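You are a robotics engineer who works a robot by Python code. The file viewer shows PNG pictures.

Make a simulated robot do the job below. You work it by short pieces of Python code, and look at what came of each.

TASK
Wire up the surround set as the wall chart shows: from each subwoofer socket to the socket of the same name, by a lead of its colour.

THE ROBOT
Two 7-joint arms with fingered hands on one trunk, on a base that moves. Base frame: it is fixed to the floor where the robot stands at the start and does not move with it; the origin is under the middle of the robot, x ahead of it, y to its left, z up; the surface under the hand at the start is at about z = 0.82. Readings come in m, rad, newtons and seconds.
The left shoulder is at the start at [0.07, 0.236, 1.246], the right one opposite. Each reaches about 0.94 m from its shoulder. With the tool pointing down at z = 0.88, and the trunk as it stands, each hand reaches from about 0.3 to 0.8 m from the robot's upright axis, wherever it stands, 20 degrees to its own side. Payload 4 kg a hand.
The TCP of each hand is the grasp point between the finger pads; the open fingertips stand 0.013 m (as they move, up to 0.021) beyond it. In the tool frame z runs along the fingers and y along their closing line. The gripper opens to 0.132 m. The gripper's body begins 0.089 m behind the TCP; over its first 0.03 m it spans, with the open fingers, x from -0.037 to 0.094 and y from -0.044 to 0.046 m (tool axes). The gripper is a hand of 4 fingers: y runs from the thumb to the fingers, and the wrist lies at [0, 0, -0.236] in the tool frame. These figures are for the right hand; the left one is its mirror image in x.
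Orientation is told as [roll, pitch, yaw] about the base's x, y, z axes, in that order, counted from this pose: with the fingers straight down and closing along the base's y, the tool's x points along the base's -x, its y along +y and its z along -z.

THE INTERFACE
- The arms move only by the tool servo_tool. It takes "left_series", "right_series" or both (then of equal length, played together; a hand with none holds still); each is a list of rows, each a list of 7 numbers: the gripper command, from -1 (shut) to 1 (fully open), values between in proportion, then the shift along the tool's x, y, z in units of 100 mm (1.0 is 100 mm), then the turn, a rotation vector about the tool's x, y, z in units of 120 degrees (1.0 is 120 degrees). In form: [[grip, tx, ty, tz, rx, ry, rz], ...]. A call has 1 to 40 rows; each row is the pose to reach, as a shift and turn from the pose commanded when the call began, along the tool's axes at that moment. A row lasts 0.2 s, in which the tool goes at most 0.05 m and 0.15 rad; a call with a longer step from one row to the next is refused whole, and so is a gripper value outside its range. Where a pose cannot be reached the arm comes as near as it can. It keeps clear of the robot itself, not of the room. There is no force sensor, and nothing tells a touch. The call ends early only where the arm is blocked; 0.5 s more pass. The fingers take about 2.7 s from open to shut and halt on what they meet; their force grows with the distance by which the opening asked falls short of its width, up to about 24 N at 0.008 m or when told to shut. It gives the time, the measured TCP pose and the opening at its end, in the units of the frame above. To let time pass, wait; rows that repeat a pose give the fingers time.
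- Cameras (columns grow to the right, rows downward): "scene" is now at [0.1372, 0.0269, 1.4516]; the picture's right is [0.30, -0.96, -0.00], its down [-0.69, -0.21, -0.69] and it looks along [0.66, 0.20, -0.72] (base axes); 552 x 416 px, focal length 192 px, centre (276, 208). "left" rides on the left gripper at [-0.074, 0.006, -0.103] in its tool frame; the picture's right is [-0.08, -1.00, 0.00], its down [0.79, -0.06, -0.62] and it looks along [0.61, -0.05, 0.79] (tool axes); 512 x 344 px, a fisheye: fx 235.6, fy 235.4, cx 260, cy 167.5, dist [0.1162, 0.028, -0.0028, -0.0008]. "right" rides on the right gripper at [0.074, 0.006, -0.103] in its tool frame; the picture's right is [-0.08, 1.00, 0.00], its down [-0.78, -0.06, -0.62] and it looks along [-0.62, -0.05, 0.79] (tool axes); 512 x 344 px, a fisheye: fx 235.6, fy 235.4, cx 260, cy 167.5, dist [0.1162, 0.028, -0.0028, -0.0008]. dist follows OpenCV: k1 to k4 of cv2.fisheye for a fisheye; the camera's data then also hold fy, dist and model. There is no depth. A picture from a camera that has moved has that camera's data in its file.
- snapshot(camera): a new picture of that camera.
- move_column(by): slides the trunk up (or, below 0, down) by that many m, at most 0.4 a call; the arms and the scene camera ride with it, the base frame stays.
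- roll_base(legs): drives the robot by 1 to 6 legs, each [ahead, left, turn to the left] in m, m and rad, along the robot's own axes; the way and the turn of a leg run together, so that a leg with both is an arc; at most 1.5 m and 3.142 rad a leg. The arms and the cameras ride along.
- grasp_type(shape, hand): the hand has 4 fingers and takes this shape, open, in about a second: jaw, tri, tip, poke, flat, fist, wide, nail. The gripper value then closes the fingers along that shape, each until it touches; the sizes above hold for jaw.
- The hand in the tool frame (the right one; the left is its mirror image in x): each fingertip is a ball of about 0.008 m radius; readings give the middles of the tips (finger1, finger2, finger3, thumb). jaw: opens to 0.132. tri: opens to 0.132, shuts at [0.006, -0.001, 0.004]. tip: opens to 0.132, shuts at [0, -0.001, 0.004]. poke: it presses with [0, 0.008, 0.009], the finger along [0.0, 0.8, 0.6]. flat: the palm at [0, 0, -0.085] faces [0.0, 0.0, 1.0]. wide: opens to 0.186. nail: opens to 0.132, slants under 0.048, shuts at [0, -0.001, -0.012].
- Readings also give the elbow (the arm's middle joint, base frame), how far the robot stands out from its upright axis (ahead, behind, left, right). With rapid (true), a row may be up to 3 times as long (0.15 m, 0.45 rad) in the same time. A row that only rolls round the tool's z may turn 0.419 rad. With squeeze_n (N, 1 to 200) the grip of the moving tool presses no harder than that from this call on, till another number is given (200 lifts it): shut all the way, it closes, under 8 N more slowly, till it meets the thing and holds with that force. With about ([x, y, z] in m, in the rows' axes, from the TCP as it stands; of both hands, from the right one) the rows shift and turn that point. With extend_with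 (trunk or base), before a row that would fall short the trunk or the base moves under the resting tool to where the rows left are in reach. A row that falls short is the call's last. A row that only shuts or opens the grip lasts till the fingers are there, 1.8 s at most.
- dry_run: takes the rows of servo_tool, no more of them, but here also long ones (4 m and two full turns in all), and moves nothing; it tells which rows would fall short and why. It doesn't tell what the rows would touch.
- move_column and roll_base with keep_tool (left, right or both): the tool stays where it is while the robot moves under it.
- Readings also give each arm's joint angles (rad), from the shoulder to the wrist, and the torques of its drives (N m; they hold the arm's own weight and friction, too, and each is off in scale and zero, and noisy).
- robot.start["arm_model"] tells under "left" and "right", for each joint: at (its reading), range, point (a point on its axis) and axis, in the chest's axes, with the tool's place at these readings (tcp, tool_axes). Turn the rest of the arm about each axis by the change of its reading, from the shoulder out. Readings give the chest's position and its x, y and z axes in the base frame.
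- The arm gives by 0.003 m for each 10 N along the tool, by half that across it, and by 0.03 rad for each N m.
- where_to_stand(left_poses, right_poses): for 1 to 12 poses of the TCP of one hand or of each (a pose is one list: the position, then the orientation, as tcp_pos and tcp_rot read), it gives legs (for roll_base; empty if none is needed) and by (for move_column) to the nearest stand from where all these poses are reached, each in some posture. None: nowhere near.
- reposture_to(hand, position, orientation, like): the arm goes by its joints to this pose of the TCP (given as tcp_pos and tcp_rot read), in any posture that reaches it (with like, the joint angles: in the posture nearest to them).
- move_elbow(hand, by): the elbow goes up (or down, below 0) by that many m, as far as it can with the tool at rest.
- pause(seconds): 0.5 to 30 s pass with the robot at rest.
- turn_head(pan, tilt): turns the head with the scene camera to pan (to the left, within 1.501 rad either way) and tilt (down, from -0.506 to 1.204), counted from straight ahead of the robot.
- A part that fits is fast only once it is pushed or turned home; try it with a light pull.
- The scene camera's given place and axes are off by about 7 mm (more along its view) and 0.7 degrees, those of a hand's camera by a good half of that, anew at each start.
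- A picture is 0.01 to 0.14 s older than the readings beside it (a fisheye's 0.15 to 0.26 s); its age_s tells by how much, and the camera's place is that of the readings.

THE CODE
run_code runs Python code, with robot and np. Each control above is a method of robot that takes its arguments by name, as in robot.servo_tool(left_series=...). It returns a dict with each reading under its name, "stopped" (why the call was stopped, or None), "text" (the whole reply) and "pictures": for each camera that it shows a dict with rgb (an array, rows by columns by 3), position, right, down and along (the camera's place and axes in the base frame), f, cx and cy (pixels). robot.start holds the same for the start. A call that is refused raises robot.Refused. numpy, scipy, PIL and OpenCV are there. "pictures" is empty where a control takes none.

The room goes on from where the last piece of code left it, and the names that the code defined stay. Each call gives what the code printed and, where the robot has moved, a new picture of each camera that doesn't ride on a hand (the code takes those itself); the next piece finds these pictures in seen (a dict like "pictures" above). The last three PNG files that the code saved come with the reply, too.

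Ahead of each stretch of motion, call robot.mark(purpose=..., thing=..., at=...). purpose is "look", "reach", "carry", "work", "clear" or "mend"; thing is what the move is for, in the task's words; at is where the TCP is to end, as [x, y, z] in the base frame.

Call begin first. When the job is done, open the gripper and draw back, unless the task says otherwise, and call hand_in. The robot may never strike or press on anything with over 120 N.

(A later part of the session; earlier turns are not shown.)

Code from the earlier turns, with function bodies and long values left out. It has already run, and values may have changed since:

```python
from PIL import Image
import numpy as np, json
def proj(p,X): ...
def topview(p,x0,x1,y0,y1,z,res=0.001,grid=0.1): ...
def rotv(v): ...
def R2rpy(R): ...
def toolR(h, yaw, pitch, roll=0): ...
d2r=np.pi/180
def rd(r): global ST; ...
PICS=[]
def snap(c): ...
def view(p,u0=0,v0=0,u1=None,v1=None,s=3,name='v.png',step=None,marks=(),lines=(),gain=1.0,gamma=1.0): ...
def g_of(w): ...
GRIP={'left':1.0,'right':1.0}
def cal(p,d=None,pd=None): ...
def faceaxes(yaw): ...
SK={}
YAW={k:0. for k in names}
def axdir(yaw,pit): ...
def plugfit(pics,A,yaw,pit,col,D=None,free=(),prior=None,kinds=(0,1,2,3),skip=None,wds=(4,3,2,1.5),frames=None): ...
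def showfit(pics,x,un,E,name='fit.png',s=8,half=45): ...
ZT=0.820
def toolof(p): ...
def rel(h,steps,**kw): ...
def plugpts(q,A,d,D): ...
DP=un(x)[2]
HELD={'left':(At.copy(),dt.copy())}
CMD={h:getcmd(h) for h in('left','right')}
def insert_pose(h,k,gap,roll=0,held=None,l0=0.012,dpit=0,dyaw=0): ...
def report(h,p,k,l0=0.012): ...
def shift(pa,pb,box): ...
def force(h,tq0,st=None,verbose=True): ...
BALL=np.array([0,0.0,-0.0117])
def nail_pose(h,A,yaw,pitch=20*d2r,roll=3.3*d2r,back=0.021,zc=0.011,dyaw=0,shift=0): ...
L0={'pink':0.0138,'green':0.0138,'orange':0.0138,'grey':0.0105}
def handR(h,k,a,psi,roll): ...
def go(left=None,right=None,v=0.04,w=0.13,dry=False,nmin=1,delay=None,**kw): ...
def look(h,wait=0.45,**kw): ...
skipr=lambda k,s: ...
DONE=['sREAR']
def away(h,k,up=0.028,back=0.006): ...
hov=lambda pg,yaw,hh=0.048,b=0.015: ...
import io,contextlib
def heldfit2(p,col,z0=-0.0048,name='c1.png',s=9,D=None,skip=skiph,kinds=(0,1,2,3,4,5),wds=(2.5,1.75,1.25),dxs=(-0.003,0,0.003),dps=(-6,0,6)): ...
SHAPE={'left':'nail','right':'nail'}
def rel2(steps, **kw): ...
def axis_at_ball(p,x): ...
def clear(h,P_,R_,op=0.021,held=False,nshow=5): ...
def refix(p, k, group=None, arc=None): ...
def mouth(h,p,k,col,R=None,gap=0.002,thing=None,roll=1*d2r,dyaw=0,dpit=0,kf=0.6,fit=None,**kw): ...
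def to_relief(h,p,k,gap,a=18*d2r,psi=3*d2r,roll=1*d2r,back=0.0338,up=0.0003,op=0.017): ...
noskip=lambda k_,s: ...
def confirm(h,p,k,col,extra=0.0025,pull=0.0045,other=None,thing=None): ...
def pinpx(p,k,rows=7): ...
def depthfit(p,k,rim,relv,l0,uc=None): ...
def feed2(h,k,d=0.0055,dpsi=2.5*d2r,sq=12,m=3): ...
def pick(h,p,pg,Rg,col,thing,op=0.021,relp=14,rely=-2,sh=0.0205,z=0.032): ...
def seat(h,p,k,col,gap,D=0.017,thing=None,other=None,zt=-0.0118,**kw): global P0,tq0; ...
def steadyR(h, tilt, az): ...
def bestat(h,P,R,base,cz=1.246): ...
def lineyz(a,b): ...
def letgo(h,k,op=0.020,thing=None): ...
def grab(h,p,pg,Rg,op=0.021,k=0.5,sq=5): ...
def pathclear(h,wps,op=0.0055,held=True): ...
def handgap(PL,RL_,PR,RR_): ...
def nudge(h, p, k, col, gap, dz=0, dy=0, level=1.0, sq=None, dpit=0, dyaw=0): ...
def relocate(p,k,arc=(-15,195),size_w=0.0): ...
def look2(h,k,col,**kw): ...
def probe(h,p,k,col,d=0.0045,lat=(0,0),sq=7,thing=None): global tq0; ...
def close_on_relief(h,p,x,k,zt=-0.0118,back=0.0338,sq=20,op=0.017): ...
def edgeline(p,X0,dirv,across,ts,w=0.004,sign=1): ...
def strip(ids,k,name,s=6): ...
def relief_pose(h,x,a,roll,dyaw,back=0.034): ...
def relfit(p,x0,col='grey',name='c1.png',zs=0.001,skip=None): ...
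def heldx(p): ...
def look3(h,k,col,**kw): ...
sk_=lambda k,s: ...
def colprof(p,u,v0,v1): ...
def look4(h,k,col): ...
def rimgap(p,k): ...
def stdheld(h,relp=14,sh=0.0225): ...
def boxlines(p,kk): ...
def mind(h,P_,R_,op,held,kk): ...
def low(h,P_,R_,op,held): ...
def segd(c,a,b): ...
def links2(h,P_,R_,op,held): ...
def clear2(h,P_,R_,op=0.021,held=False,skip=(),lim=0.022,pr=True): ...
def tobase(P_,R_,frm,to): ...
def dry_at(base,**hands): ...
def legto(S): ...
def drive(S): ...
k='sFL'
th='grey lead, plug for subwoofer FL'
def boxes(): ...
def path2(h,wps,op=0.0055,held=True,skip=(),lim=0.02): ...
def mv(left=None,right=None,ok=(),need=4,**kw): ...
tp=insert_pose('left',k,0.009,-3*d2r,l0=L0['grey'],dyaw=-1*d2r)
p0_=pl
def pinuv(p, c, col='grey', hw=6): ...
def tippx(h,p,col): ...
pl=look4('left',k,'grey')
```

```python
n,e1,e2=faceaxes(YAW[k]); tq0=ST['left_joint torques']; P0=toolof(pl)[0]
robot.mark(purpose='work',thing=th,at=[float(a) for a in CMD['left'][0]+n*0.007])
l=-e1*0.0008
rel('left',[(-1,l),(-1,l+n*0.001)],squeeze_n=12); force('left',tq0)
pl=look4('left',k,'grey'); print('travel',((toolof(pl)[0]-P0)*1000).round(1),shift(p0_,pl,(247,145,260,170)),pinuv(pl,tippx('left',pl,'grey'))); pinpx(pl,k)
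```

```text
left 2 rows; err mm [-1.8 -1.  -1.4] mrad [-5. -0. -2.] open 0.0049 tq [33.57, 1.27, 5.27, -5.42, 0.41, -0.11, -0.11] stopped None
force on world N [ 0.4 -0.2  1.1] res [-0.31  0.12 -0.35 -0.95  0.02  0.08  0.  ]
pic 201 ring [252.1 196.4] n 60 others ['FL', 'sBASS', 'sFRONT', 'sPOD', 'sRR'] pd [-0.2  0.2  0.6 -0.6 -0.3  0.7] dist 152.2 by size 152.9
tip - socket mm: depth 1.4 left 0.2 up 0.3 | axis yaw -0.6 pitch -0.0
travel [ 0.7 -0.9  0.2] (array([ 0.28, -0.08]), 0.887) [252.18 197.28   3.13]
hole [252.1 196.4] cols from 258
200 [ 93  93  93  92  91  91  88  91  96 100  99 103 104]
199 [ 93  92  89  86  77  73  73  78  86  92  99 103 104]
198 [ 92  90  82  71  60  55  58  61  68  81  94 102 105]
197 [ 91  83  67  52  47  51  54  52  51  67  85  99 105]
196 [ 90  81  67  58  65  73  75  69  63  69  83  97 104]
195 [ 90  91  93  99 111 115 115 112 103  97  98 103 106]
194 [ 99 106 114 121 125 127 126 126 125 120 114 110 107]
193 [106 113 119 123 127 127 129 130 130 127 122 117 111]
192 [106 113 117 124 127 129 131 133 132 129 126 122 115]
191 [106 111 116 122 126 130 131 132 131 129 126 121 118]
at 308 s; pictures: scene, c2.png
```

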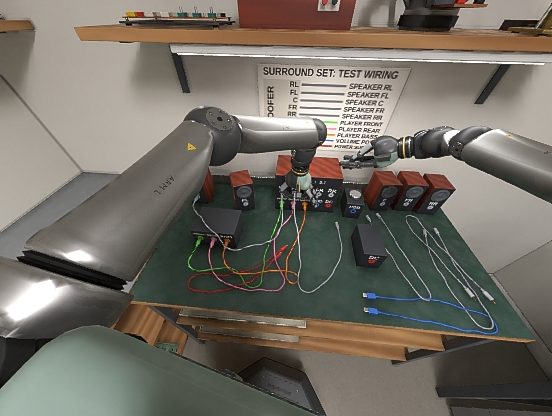

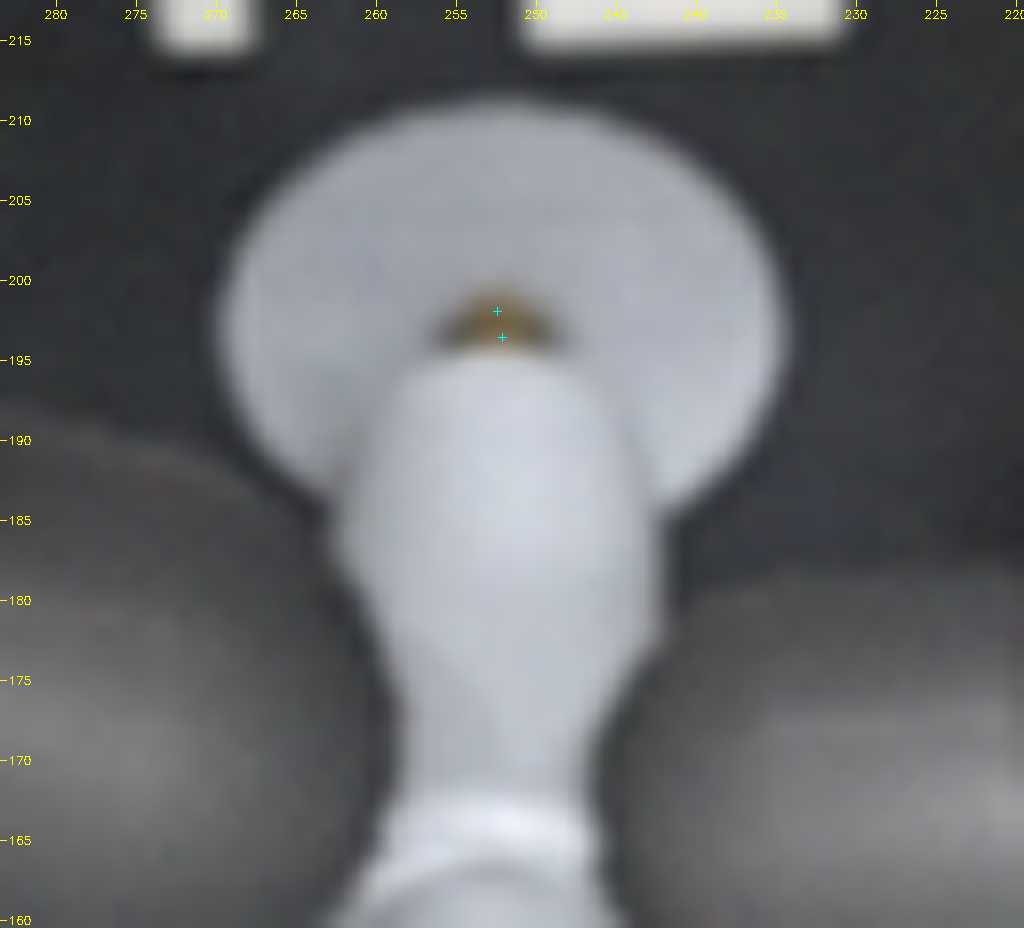

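```python
P0=toolof(pl)[0]; p1_=pl
feed2('left',k,d=0.0062,dpsi=2*d2r,sq=12,m=3); force('left',tq0)
pl=look4('left',k,'grey'); print('travel',((toolof(pl)[0]-P0)*1000).round(1),shift(p1_,pl,(247,145,260,170))); rimgap(pl,k); clear2('left',*toolof(pl),0.005,True); print(ST['left_fingertips'])
```

```text
left 3 rows; err mm [-3.7  0.2 -0.3] mrad [-2. -0.  2.] open 0.0048 tq [35.93, 1.7, 4.97, -6.31, 1.1, -0.69, -0.12] stopped None
force on world N [ 3.7 -0.4  2.3] res [ 0.26  0.23 -0.83 -0.65  0.04  0.11 -0.01]
pic 202 ring [253.4 191.6] n 60 others ['FL', 'sBASS', 'sFRONT', 'sPOD', 'sREAR', 'sRR'] pd [-0.2 -0.4  0.1 -1.3 -0.1  1.6] dist 149.7 by size 150.2
tip - socket mm: depth 5.3 left -0.8 up 1.1 | axis yaw -2.3 pitch -0.0
travel [ 3.9 -0.   0.8] (array([ 0.  , -0.34]), 0.894)
from v 191 [110 110 101  84  77  79  79  80  79  78  79  79  80  82  82  54  27  20  20  30  43  46  46  46]
clear sBASS f3 5 | plug sRL thD 13
[[-0.0236, 0.0846, 0.0008], [-0.0005, 0.0096, -0.0107], [0.023, 0.0896, -0.0002], [-0.0004, -0.0143, -0.0124]]
at 309 s; pictures: scene, c2.png
```

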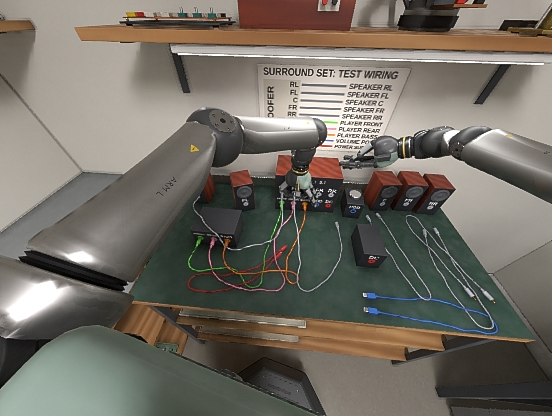

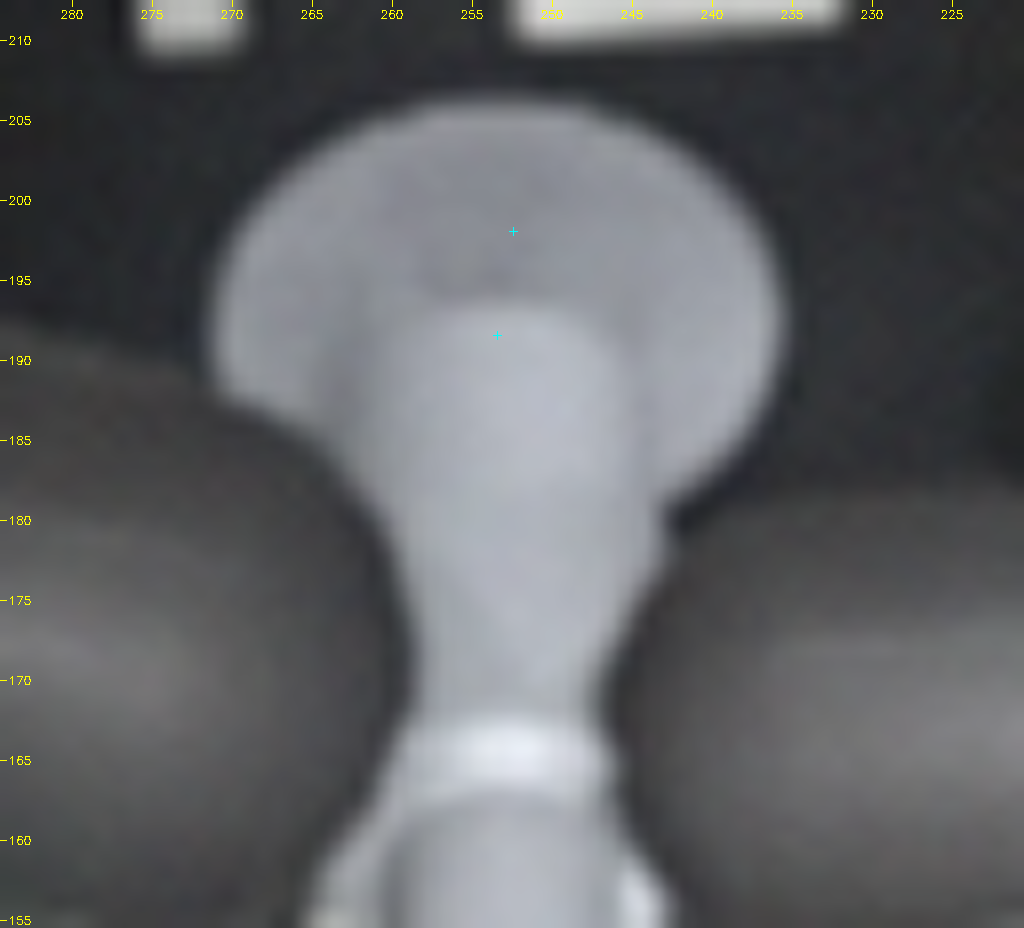

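```python
p2_=pl; l=-e2*0.0008
rel('left',[(-1,n*0.002+l*0.6),(-1,n*0.004+l)],squeeze_n=20); force('left',tq0)
pl=look4('left',k,'grey'); print('travel',((toolof(pl)[0]-P0)*1000).round(1),shift(p1_,pl,(247,145,260,170))); rimgap(pl,k); clear2('left',*toolof(pl),0.005,True)
```

```text
left 2 rows; err mm [-4.4  0.   0.8] mrad [-2.  1.  2.] open 0.0033 tq [37.5, 1.97, 4.41, -9.5, 1.86, -1.81, -0.11] stopped None
force on world N [9.  0.7 3.5] res [-0.61 -0.79 -0.92 -1.82  0.01  0.13  0.  ]
pic 203 ring [253.  190.3] n 57 others ['FL', 'sBASS', 'sFRONT', 'sPOD', 'sRR'] pd [-1.1  0.1 -0.4 -0.4  0.5  0.6] dist 147.6 by size 148.1
tip - socket mm: depth 7.4 left -0.6 up 0.5 | axis yaw -2.4 pitch -0.2
travel [6.  0.2 0.2] (array([ 0.22, -1.99]), 0.914)
from v 190 [107 107 106 100  89  86  84  84  83  84  85  86  88  90  86  49  22  21  22  28  33  36  37  37]
clear sBASS f3 3 | plug sRL thD 12
at 310 s; pictures: scene, c2.png
```

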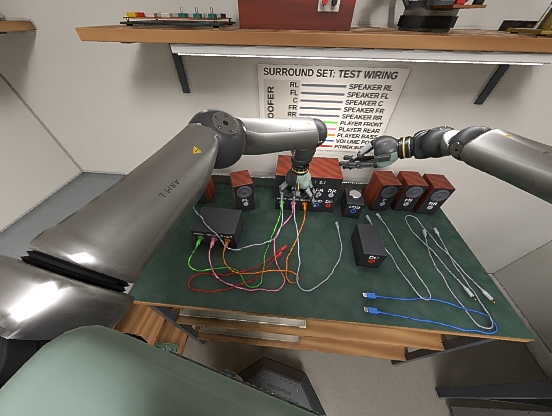

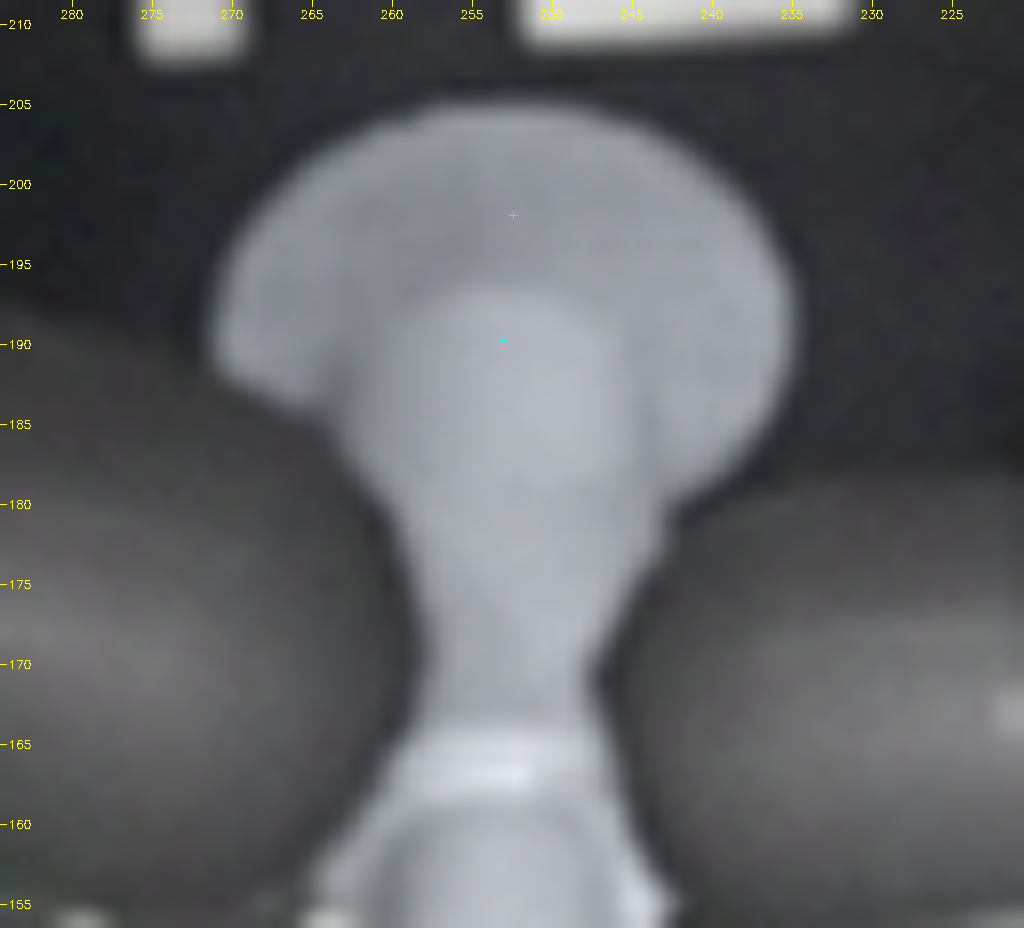

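```python
def socketfit2(h,p,k,col,gap0,skip=None,name='c1.png',ps=0.035,gs=0.002):
    n=axdir(YAW[k],0); Xs=SK[k]
    def pri(x):
        d=axdir(x[3],x[4]); e=Xs-x[:3]; e=e-(e@d)*d; return np.r_[e/0.0003,(x[3]-YAW[k])/0.05,x[4]/ps,((Xs-x[:3])@n-gap0)/gs]
    best_=None
    for g in (gap0-0.0015,gap0,gap0+0.0015):
        for pt in(0,0.04):
            with contextlib.redirect_stdout(io.StringIO()) as f:
                try: x,un,E=plugfit([p],Xs-axdir(YAW[k],pt)*g,YAW[k],pt,col,D=DPS.get(col,DP),kinds=(0,1,2,3,4,5),skip=skip or noskip,wds=(1.75,1.25),prior=pri)
                except Exception: continue
            pts=plugpts(cal(p),*un(x)); U=proj(cal(p),np.array([pts[j][0] for j,_,_ in E[0]])); res=((U-np.array([a[1] for a in E[0]]))*np.array([a[2] for a in E[0]])).sum(1)
            sc=np.exp(-(res/0.4)**2).sum()-0.7*(pri(x)**2).sum()
            if best_ is None or sc>best_[0]: best_=(sc,x,un,E)
    sc,x,un,E=best_; print('socket fit: score %.0f of %d, gap %.1f mm, yaw %.1f pitch %.1f'%(sc,len(E[0]),(Xs-x[:3])@n*1000,(x[3]-YAW[k])/d2r,x[4]/d2r))
    if name: showfit([p],x,un,E,name,10,40)
    return x,sc
DPS={}
robot.mark(purpose='work',thing=th,at=[float(a) for a in SK[k]-n*0.03])
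to_relief('left',pl,k,0.0035,a=14*d2r,psi=4*d2r,roll=-3*d2r,op=0.016)
pl=look('left',keep=False); x,sc=socketfit2('left',pl,k,'grey',0.004); axis_at_ball(pl,x); rimgap(pl,k)
```

```text
left 4 rows; err mm [-1.3  1.8 -1. ] mrad [ 1. -3.  1.] open 0.0165 tq [32.65, 0.81, 6.73, -4.36, 0.35, -0.12, -0.18] stopped None
pic 204 pd [-1.  -0.1  0.8  0.3  0.2  2.9] {'FL': [0.2, -0.2], 'sC': [-0.2, 0.0], 'sFL': [-0.2, 0.1], 'sFRONT': [-0.0, 0.0], 'sPOD': [-0.0, 0.1], 'sREAR': [-0.0, -0.0], 'sRR': [0.2, 0.0]}
socket fit: score 52 of 73, gap 5.4 mm, yaw -1.2 pitch 3.3
axis at ball plane [ 0.   0.7 -8.9] ball behind shoulder 34.2
from v 205 [154 153 151 131  92  56  52  56  61  64  67  68  70  72  73  65  42  21  19  19  22  32  37  37]
at 311 s; pictures: scene, c1.png
```

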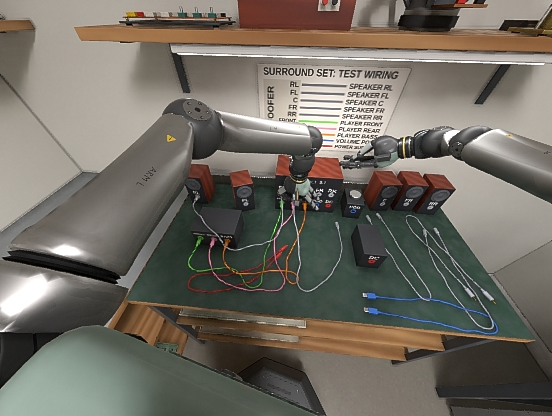

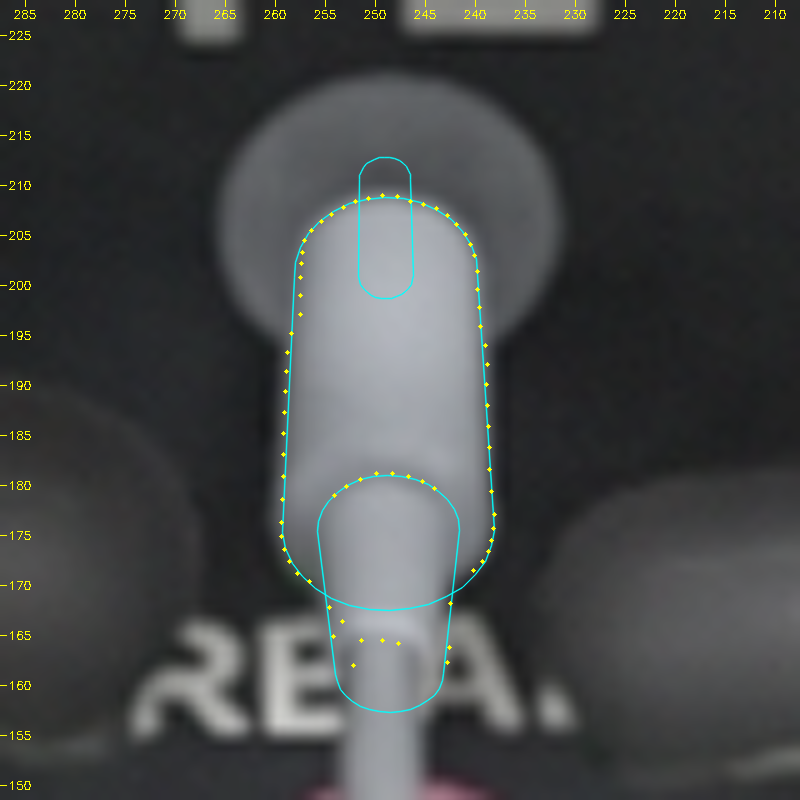

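```python
def home(h,p,x,k,col,D=0.017,other=None,zt=-0.0118,op=0.016,back=0.0335):
    global tq0,P0
    n=axdir(YAW[k],0); gap=(SK[k]-x[:3])@n
    close_on_relief(h,p,x,k,zt=zt,back=back,op=op); tq0=ST[h+'_joint torques']
    p=look(h,keep=False); x,sc=socketfit2(h,p,k,col,gap,skip=skipr,name='v.png'); P0,R_=toolof(p); ax,bk=axis_at_ball(p,x)
    if abs(ax[2]+0.0117)>0.003 or sc<12 or ST[h+'_opening']<0.0003: print('NOT PUSHED'); return p,False
    e=SK[k]-(P0+R_@BALL); e=e-(e@n)*n; e=np.clip(e,-0.003,0.003)*0.7+np.array([0,0,0.0005]); print('back to axis',(e*1000).round(1))
    st={h:[(-1,n*D*f+e*min(1,f*1.8)) for f in(0.18,0.38,0.58,0.76,0.9,1)]}
    if other: st[other[0]]=[(GRIP[other[0]],np.array(other[1])*f) for f in(0.15,0.3,0.5,0.7,0.85,1)]
    rel2(st,squeeze_n=20); F=force(h,tq0)
    p=look(h,keep=False); x,sc=socketfit2(h,p,k,col,0.0,skip=skipr); axis_at_ball(p,x); P_,R_=toolof(p); bf=(SK[k]-P_-R_@BALL)@n; rimgap(p,k)
    print('travel',((P_-P0)*1000).round(1),'ball from face %.1f'%(bf*1000)); return p,(F@n>13 and bf<0.0335)
pl,ok=home('left',pl,x,k,'grey',D=0.0165); print(ok)
```

```text
axis at ball plane [ 0.   0.7 -8.9] ball behind shoulder 34.2
shift [ 0.5 -0.6 -2. ]
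left 2 rows; err mm [-1.   0.3 -0.6] mrad [ 1. -1.  1.] open 0.0017 tq [32.45, 1.53, 6.67, -4.37, 0.49, -0.2, -0.14] stopped None
pic 205 pd [-0.9 -0.3  0.6 -0.1 -0.   0.6] {'FL': [0.1, -0.1], 'sC': [-0.3, -0.1], 'sFL': [0.0, 0.1], 'sFRONT': [0.1, 0.1], 'sPOD': [-0.0, 0.1], 'sREAR': [0.1, 0.1]}
socket fit: score 38 of 48, gap 5.0 mm, yaw -0.6 pitch 1.7
axis at ball plane [ -0.   -0.6 -12.9] ball behind shoulder 34.3
back to axis [-0.   0.1  2.2]
left 6 rows; err mm [-10.5  -0.9  -2.7] open 0.0023 stopped None
force on world N [18.8  1.9  6.2] res [ 0.03 -0.77 -1.03 -2.49  0.03  0.21  0.03]
pic 206 pd [-0.6  0.2  0.9 -0.3 -0.2  0.5] {'FL': [0.0, -0.1], 'sBASS': [-0.0, 0.1], 'sFL': [0.1, 0.1], 'sFRONT': [0.1, -0.0], 'sPOD': [-0.1, 0.0], 'sREAR': [0.1, 0.0], 'sRR': [-0.1, -0.0]}
socket fit: score 28 of 46, gap -1.5 mm, yaw 1.4 pitch -0.2
axis at ball plane [  0.    0.2 -13.5] ball behind shoulder 32.8
from v 202 [137 138 139 139 138 137 138 138 132 111  70  59  64  67  69  69  58  38  22  20  19  21  30  33]
travel [ 8.  -0.6  0.4] ball from face 31.2
True
at 315 s; pictures: scene, v.png, c1.png
```

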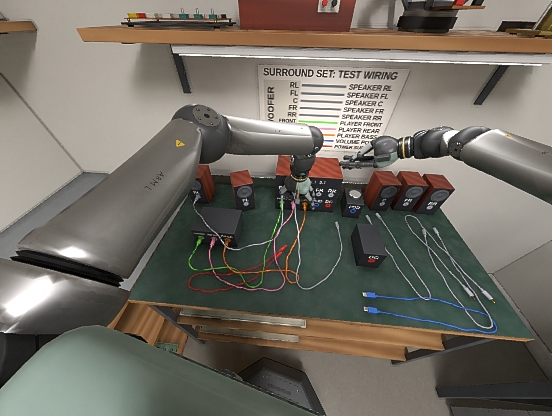

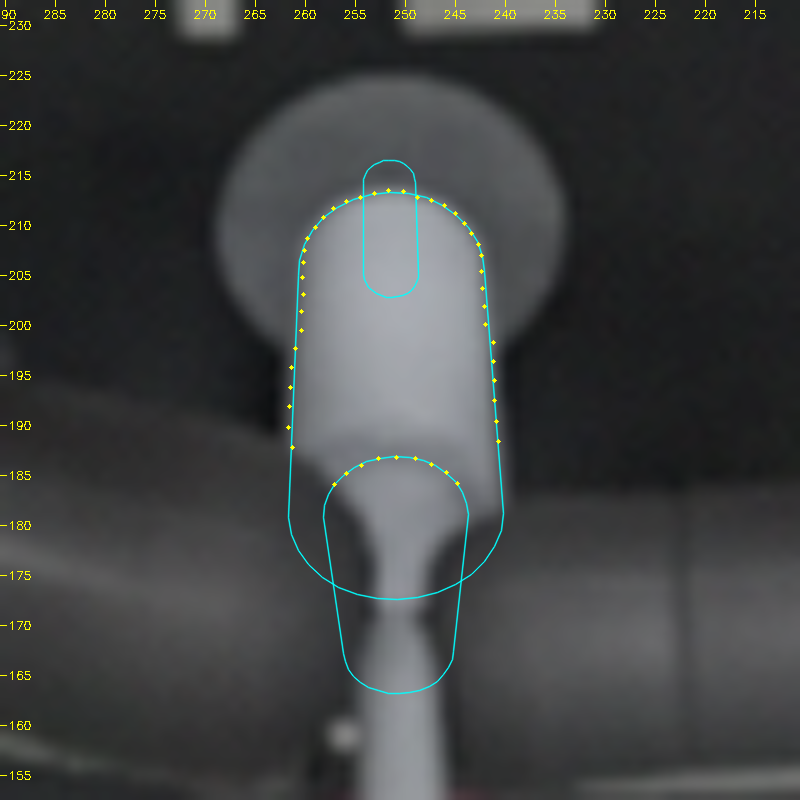

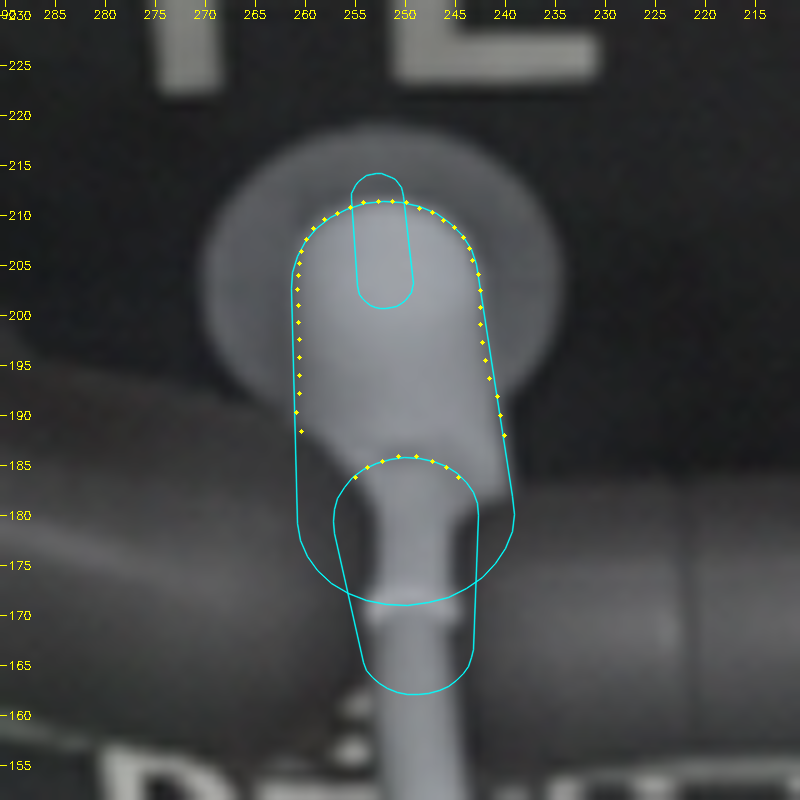

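```python
def pulltest(h,p,k,col,pull=0.0045,other=None,thing=None):
    n=axdir(YAW[k],0); P_=toolof(p)[0]; back=(CMD[h][0]-P_)@n+pull
    robot.mark(purpose='work',thing=thing,at=[float(a) for a in P_])
    st={h:[(-1,-n*back*f) for f in(0.4,0.8,1)]}
    if other: st[other[0]]=[(GRIP[other[0]],np.array(other[1])*f) for f in(0.4,0.8,1)]
    rel2(st,squeeze_n=20); F=force(h,tq0)
    p=look(h,keep=False); x,sc=socketfit2(h,p,k,col,0.0,skip=skipr); rimgap(p,k); return p,(SK[k]-x[:3])@n
pl,g_=pulltest('left',pl,k,'grey',thing=th)
if g_<0.001: DONE.append(k); letgo('left',k,op=0.017,thing=th); pl=look('left',keep=False); rimgap(pl,k); view(pl,s=2,name='v.png',gamma=0.8)
ps=snap('scene'); Image.fromarray(topview(cal(ps),0.42,0.9,0.05,0.8,ZT+0.005,0.0006,0.05)).save('c2.png')
```

```text
left 3 rows; err mm [ 3.   1.  -0.1] open 0.0015 stopped None
force on world N [-7.8 -0.7  0.1] res [ 0.63 -0.37 -0.12  1.41 -0.01 -0.1   0.02]
pic 207 pd [-0.4 -0.4 -0.4 -0.6  0.2  0. ] {'FL': [-0.0, -0.1], 'sBASS': [-0.0, 0.1], 'sFL': [-0.1, -0.1], 'sFRONT': [0.1, 0.1], 'sPOD': [0.0, 0.1], 'sREAR': [0.1, 0.0], 'sRR': [-0.1, -0.2]}
socket fit: score 34 of 48, gap -1.9 mm, yaw 0.3 pitch -1.3
from v 202 [143 143 143 142 140 138 138 137 128 101  60  50  55  58  61  61  44  23  17  18  18  20  21  21]
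left 2 rows; err mm [-1.3  1.1 -1.6] mrad [ 1. -4.  0.] open 0.0169 tq [32.16, 1.13, 6.83, -3.49, 0.38, -0.21, -0.06] stopped None
pic 208 pd [-0.6 -0.3  0.8 -0.1 -0.2  0.7] {'FL': [0.1, -0.1], 'sBASS': [-0.1, 0.1], 'sC': [-0.2, -0.1], 'sFL': [-0.0, 0.0], 'sFRONT': [0.0, 0.0], 'sPOD': [-0.0, 0.0], 'sREAR': [0.1, 0.0]}
from v 202 [148 146 146 144 142 140 139 137 120  84  57  54  58  60  64  65  47  24  17  17  20  27  30  31]
at 317 s; pictures: scene, c1.png, v.png, c2.png
```

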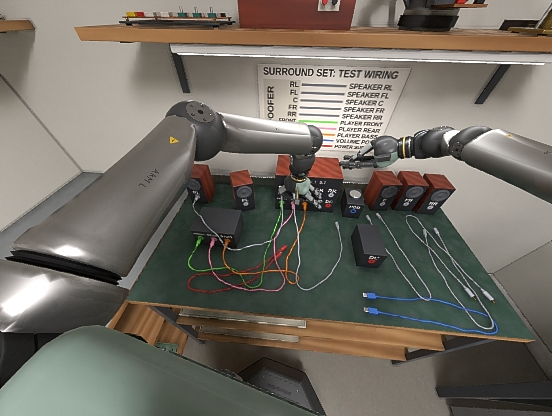

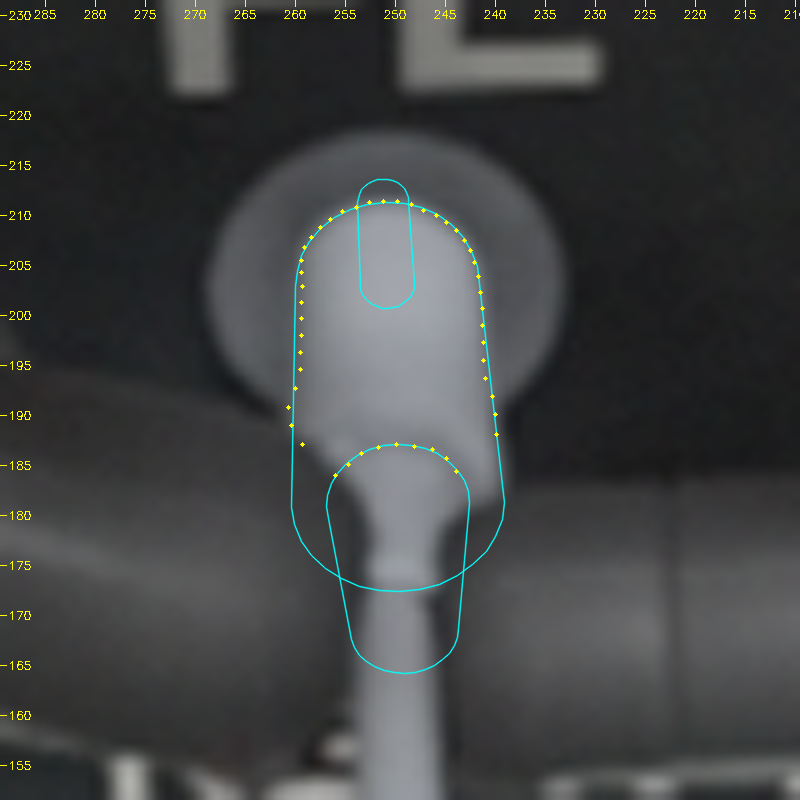

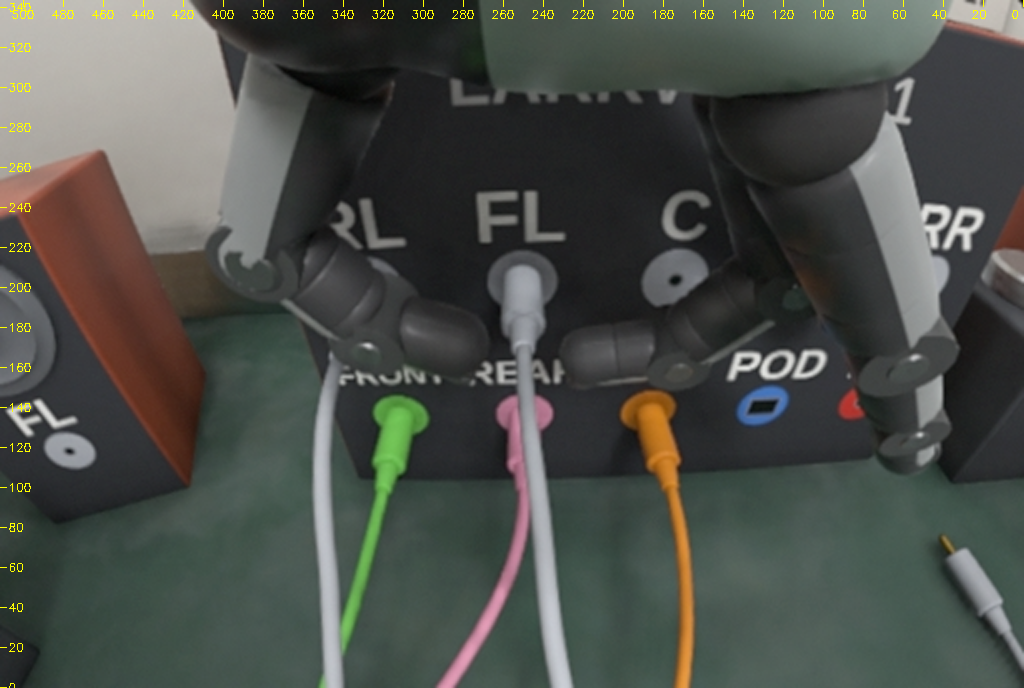

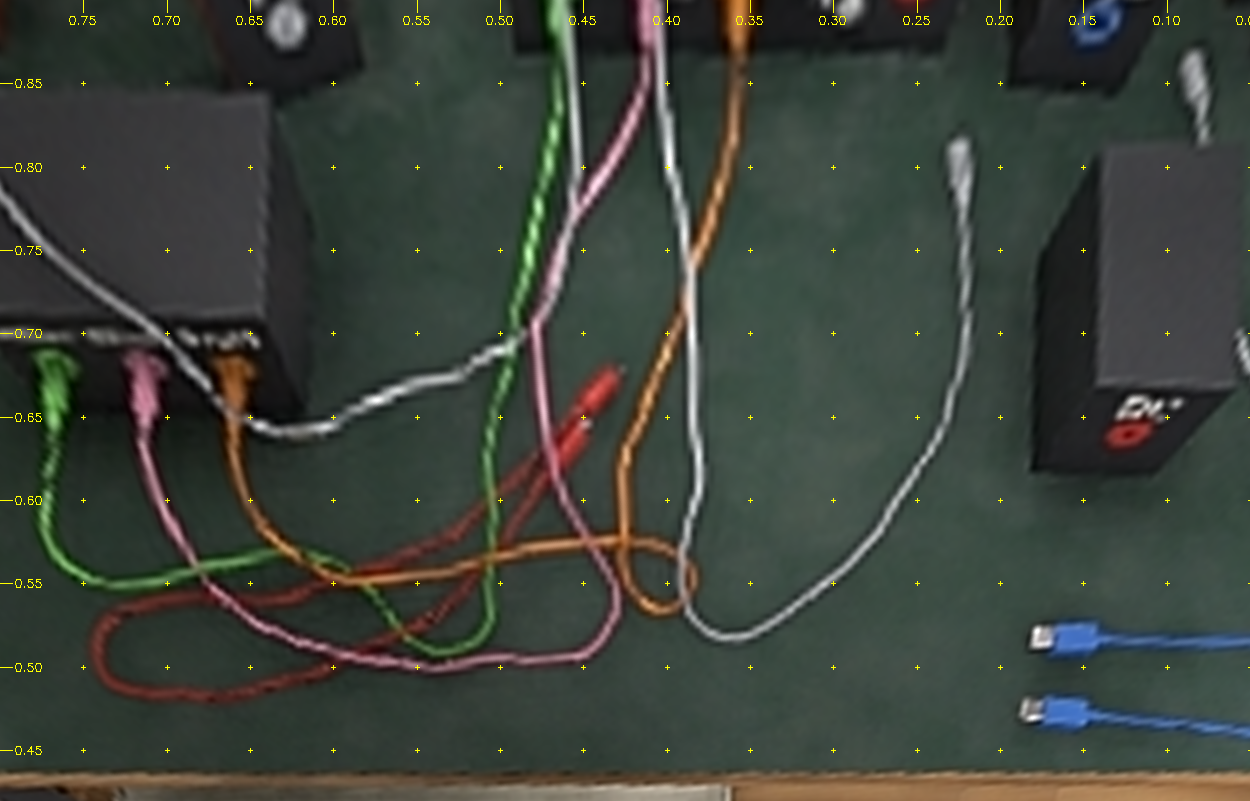

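```python
rA=np.array([0.674,0.432,0.826,-38*d2r,0])
SHAPE['right']='nail'
pg,Rg=nail_pose('right',rA[:3],rA[3],14*d2r,3.5*d2r,0.0225); ph=hov(pg,rA[3],0.075,0.012)
PR,RR_=CMD['right']; print(R2rpy(RR_),R2rpy(Rg))
Rm1=toolR('right',1.75,0,-35*d2r); Rm1=rotv([-32*d2r*-1,0,0])@toolR('right',1.6,0,0); Rm2=rotv([12*d2r,0,0])@toolR('right',0.5,0,0)
print(RR_[:,2].round(2),Rm1[:,2].round(2),Rm2[:,2].round(2),Rg[:,2].round(2))
wr=[(np.array([0.78,0.28,1.07]),Rm1,g_of(0.02)),(np.array([0.70,0.36,1.01]),Rm2),(ph,Rg)]
aw=away('left',k,up=0.03,back=0.008)
Lw=(np.array([0.70,0.72,1.02]),toolR('left',-20*d2r,12*d2r,0))
wl=[(aw[0],aw[1],g_of(0.02)),(np.array([0.79,0.47,1.0]),aw[1]),Lw]
path2('left',wl,0.02,False,skip=(k,)); path2('right',wr,0.02,False)
r=go(left=wl,right=wr,v=0.04,w=0.145,dry=True,delay={'right':1})
print(dry_at(ST['robot x, y, heading'],right=[w_[:2]+(0,) for w_ in wr]+[(pg,Rg,0),insert_pose('right','sDC',-0.005,15*d2r,stdheld('right'),0.01)+(0,)],left=[Lw+(0,)]))
SHAPE['right']='flat'
```

```text
[-1.07948674 -0.00784761  2.67014461] [ 0.06295174 -0.24388108 -0.67844505]
[ 0.4   0.79 -0.47] [ 0.    0.53 -0.85] [ 0.    0.21 -0.98] [ 0.23 -0.1  -0.97]
left path {'plug sRL': (7, 'thD', [0.841, 0.412, 0.916]), 'sBASS': (12, 'f3', [0.841, 0.412, 0.916])}
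right path {}
28 rows; right hand would fall short: row 27, 28 (row 27: joint 3, 7 at its end (1 is at the shoulder); short by 0.003 m and 1.047 rad; another posture of the arm reaches the last pose; with extend_with the robot looks for a place from which the rows are in reach)
left
  least gap between hands 0.104
right hand would fall short: row 3, 4, 5 (row 3: joint 3, 7 at its end (1 is at the shoulder); short by 0.027 m and 0.942 rad; another posture of the arm reaches the last pose; with extend_with the robot looks for a place from which the rows are in reach) left
at 317 s; pictures: scene
```

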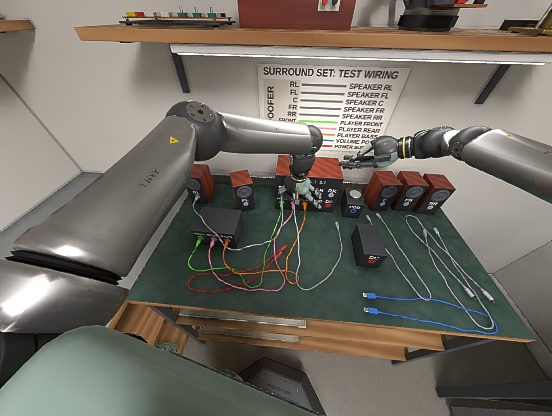

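```python
print([ (j['range']) for j in robot.start['arm_model']['right']['joints']] if 'joints' in robot.start['arm_model']['right'] else robot.start['arm_model']['right'])
print(ST['right_joint angles'],ST['left_joint angles'])
for hd in(-0.5,-0.35,-0.206,0,0.23):
    b=(0.128,0.45,hd); print(hd)
    print('  R A',*bestat('right',pg,Rg,b)); print('  L A',*bestat('left',*nail_pose('left',rA[:3],rA[3],14*d2r,3.5*d2r,0.0225),b))
    print('  L PSU',*bestat('left',*insert_pose('left','DC',0,3*d2r,stdheld('left'),0.01),b)); print('  R sDC',*bestat('right',*insert_pose('right','sDC',0,15*d2r,stdheld('right'),0.01),b))
```

```text
{'at': [2.44503, 0.24103, -2.12005, 1.42681, -1.46084, 0.86568, 0.99082], 'range': [[-1.15192, 2.96706], [-0.40143, 2.56563], [-2.56563, 2.56563], [0.03491, 2.51327], [-1.46608, 1.46608], [-2.00713, 2.00713], [-3.00197, 3.00197]], 'point': [[0.0658, -0.1634, 0.0003], [0.0658, -0.2367, 0.0003], [0.1305, -0.2616, 0.0781], [0.2981, -0.2938, 0.2541], [0.4873, -0.0849, 0.2593], [0.5376, -0.1176, 0.2087], [0.5379, -0.1176, 0.1537]], 'axis': [[0.0, -1.0, -0.0009], [0.7692, 0.0006, -0.639], [0.6206, -0.2393, 0.7467], [-0.5764, 0.5064, 0.6413], [0.5379, -0.3557, 0.7643], [0.5482, 0.8364, 0.0035], [0.0055, 0.0006, -1.0]], 'slides': [False, False, False, False, False, False, False], 'tcp': [0.5389, -0.1175, -0.0277], 'tool_axes': [[-1.0, 0.0002, -0.0055], [0.0002, 1.0, 0.0006], [0.0055, 0.0006, -1.0]]}
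[1.763, 0.536, -1.937, 1.101, -0.264, 0.78, -1.676] [1.785, 0.124, -2.129, 1.084, -1.129, 0.185, 1.134]
-0.5
  R A FAIL 0.0 [ 0.5  -0.4  -1.    1.24  0.02 -1.67 -0.37] [0.3  0.27 0.98]
  L A ok 0.39 [ 1.37  1.04 -1.76  2.07 -1.08 -0.39  0.78] [0.61 0.78 1.2 ]
  L PSU ok 0.11 [ 0.53 -0.12 -0.79  1.56  0.23 -1.9  -0.51] [0.44 0.47 0.96]
  R sDC FAIL 0.0 [ 1.53 -0.4  -2.57  0.42 -0.39  0.8   1.08] [0.42 0.19 1.21]
-0.35
  R A ok 0.1 [ 0.51 -0.3  -0.95  1.33  0.19 -1.74 -0.46] [0.32 0.26 0.97]
  L A ok 0.4 [ 1.44  0.82 -1.81  1.96 -1.07 -0.34  0.76] [0.6  0.78 1.21]
  L PSU ok 0.15 [ 0.58 -0.25 -0.9   1.4   0.33 -1.84 -0.62] [0.42 0.47 0.98]
  R sDC FAIL 0.16 [ 1.52 -0.24 -2.33  0.43 -0.7   0.71  0.8 ] [0.46 0.19 1.21]
-0.206
  R A ok 0.2 [ 0.49 -0.17 -0.91  1.47  0.27 -1.8  -0.47] [0.34 0.25 0.96]
  L A ok 0.41 [ 1.46  0.61 -1.83  1.83 -1.05 -0.28  0.71] [0.57 0.77 1.21]
  L PSU ok 0.01 [ 0.58 -0.4  -0.92  1.26  0.21 -1.77 -0.58] [0.4  0.47 1.  ]
  R sDC ok 0.46 [ 1.49  0.09 -1.82  0.67 -1.01  0.28  0.51] [0.49 0.13 1.21]
0
  R A ok 0.3 [ 1.64  0.02 -2.07  1.55 -1.17 -0.15  2.2 ] [0.55 0.23 1.26]
  L A ok 0.42 [ 1.48  0.32 -1.84  1.64 -1.04 -0.2   0.62] [0.54 0.76 1.21]
  L PSU FAIL 0.0 [ 0.48 -0.4  -1.08  1.35  0.06 -1.67 -0.5 ] [0.36 0.52 0.98]
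  R sDC ok 0.48 [ 1.5   0.52 -1.77  1.1  -0.99  0.12  0.65] [0.51 0.07 1.22]
0.23
  R A ok 0.29 [ 1.67  0.31 -2.11  1.78 -1.18 -0.22  2.36] [0.6  0.23 1.27]
  L A ok 0.41 [ 1.46  0.01 -1.82  1.39 -1.06 -0.12  0.47] [0.48 0.75 1.2 ]
  L PSU FAIL 0.0 [-1.15  2.57  1.08  2.36 -0.47 -0.14  1.39] [0.38 0.92 1.36]
  R sDC ok 0.48 [ 1.48  0.93 -1.72  1.4  -0.98  0.02  0.73] [0.53 0.03 1.22]
at 317 s; pictures: none, as the robot has not moved
```

```python
k2='sDC'; n=axdir(YAW[k2],0)
for roll in(36,42,48):
    print('roll',roll)
    for g in(0.010,-0.005): clear2('left',*insert_pose('left',k2,g,roll*d2r,stdheld('left',13),0.0102,dyaw=-2*d2r),0.0055,True)
    Rn=handR('left',k2,14*d2r,3*d2r,roll*d2r); Pn=SK[k2]-n*0.039-Rn@BALL; clear2('left',Pn,Rn,0.016,False); clear2('left',Pn+n*0.008,Rn,0.002,True)
    tp=insert_pose('left',k2,0,roll*d2r,stdheld('left',13),0.0102)
    print(dry_at(ST['robot x, y, heading'],left=[(np.array([0.7,0.42,0.98]),CMD['left'][1]),nail_pose('left',rA[:3],rA[3],14*d2r,3.5*d2r,0.0225),(tp[0]+[-0.08,0.05,0.05],tp[1]),tp]))
for hd in(-0.35,-0.45,-0.55):
  for roll in(5,20):
    tp=insert_pose('left','DC',0.01,roll*d2r,stdheld('left',13),0.0102); b=(0.128,0.45,hd)
    print(hd,roll,dry_at(b,left=[(np.array([0.66,0.45,0.95]),toolR('left',-0.6,0.24)),(tp[0]+[0,0.05,0.05],tp[1]),tp],right=[tobase(*CMD['right'],np.array(ST['robot x, y, heading']),np.array(b))])[:150])
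```

```text
roll 36
clear POD f3 -1 | sBASS f3DP6 21
clear POD f3 -1 | sBASS f3DP6 6
clear POD f3 7 | sBASS f3DP6 20 | plug sBASS thPK3 21
clear POD f3 -6 | sBASS f3DP6 10
every row is in reach left
roll 42
clear POD f3 6 | plug sBASS thPK3 19 | sBASS f3DP3 19
clear sBASS f3DP3 5 | POD f3 6 | plug sBASS thPK3 18 | plug sFL body-25,-30,-140 21
clear POD f3 15 | plug sBASS thPK3 18 | sBASS f3DP6 20
clear POD f3 1 | sBASS f3DP3 10 | plug sBASS thPK3 22
every row is in reach left
roll 48
clear plug sFL body-25,-30,-140 10 | POD f3 14 | plug sBASS thPK3 15 | sBASS f3D 19
clear sBASS f3DP3 4 | plug sFL body-25,-30,-140 8 | plug sBASS thPK3 14 | POD f3 15
clear plug sBASS thPK6 14 | plug sFL body-25,-30,-140 14 | sBASS f3DP3 18
clear sBASS f3DP3 8 | POD f3 9 | plug sFL w0.15 14 | plug sBASS thPK6 16
every row is in reach left
-0.35 5 every row is in reach left
-0.35 20 every row is in reach left
-0.45 5 every row is in reach left
-0.45 20 every row is in reach left
-0.55 5 every row is in reach left
-0.55 20 every row is in reach left
at 317 s; pictures: scene
```

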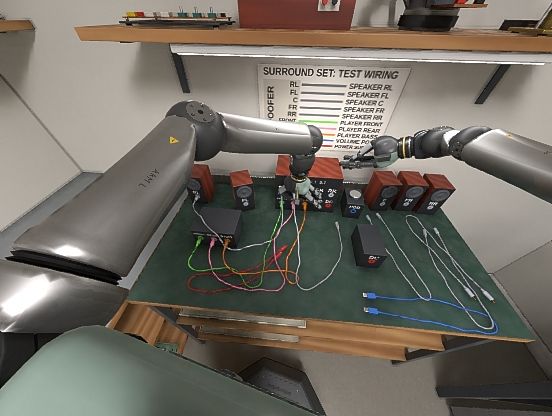

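```python
pg,Rg=nail_pose('left',rA[:3],rA[3],14*d2r,3.5*d2r,0.0225); ph=hov(pg,rA[3],0.065,0.004)
aw=away('left',k,up=0.032,back=0.01)
th='red lead, plug for subwoofer DC'
robot.mark(purpose='reach',thing=th,at=[float(a) for a in pg])
wl=[(aw[0],aw[1],g_of(0.02)),(np.array([0.76,0.42,0.965]),toolR('left',-15*d2r,14*d2r,-2*d2r)),(ph+[0.012,-0.004,0.035],Rg),(ph,Rg)]
mv(left=wl,v=0.035)
pl=look('left',keep=False); view(pl,s=2,name='v.png',gamma=0.8)
c=proj(cal(pl),rA[:3]-0.02*axdir(rA[3],0))[0]; view(pl,c[0]-55,c[1]-70,c[0]+55,c[1]+40,9,'c1.png',gamma=0.8)
Image.fromarray(topview(cal(pl),0.58,0.74,0.35,0.55,ZT+0.006,0.0002,0.02)).save('c2.png')
```

```text
left path {'plug sFL': (6, 'th', [0.842, 0.412, 0.915]), 'plug sRL': (6, 'thD', [0.842, 0.412, 0.915]), 'sBASS': (11, 'f3', [0.842, 0.412, 0.915])}
9 rows; every row is in reach
left
left 9 rows; err mm [ 1.   1.5 -0.4] mrad [-2. -4.  2.] open 0.0196 tq [25.34, 0.35, 8.37, 0.1, 0.61, -0.05, -0.09] stopped None
pic 210 pd [-0.7 -0.   0.1 -0.7 -0.   0.4] {'C': [0.1, 0.1], 'FL': [0.1, -0.1], 'POD': [0.1, -0.0], 'sC': [-0.3, 0.2], 'sDC': [-0.1, 0.0], 'sPOD': [-0.1, -0.0]}
at 320 s; pictures: scene, v.png, c1.png, c2.png
```

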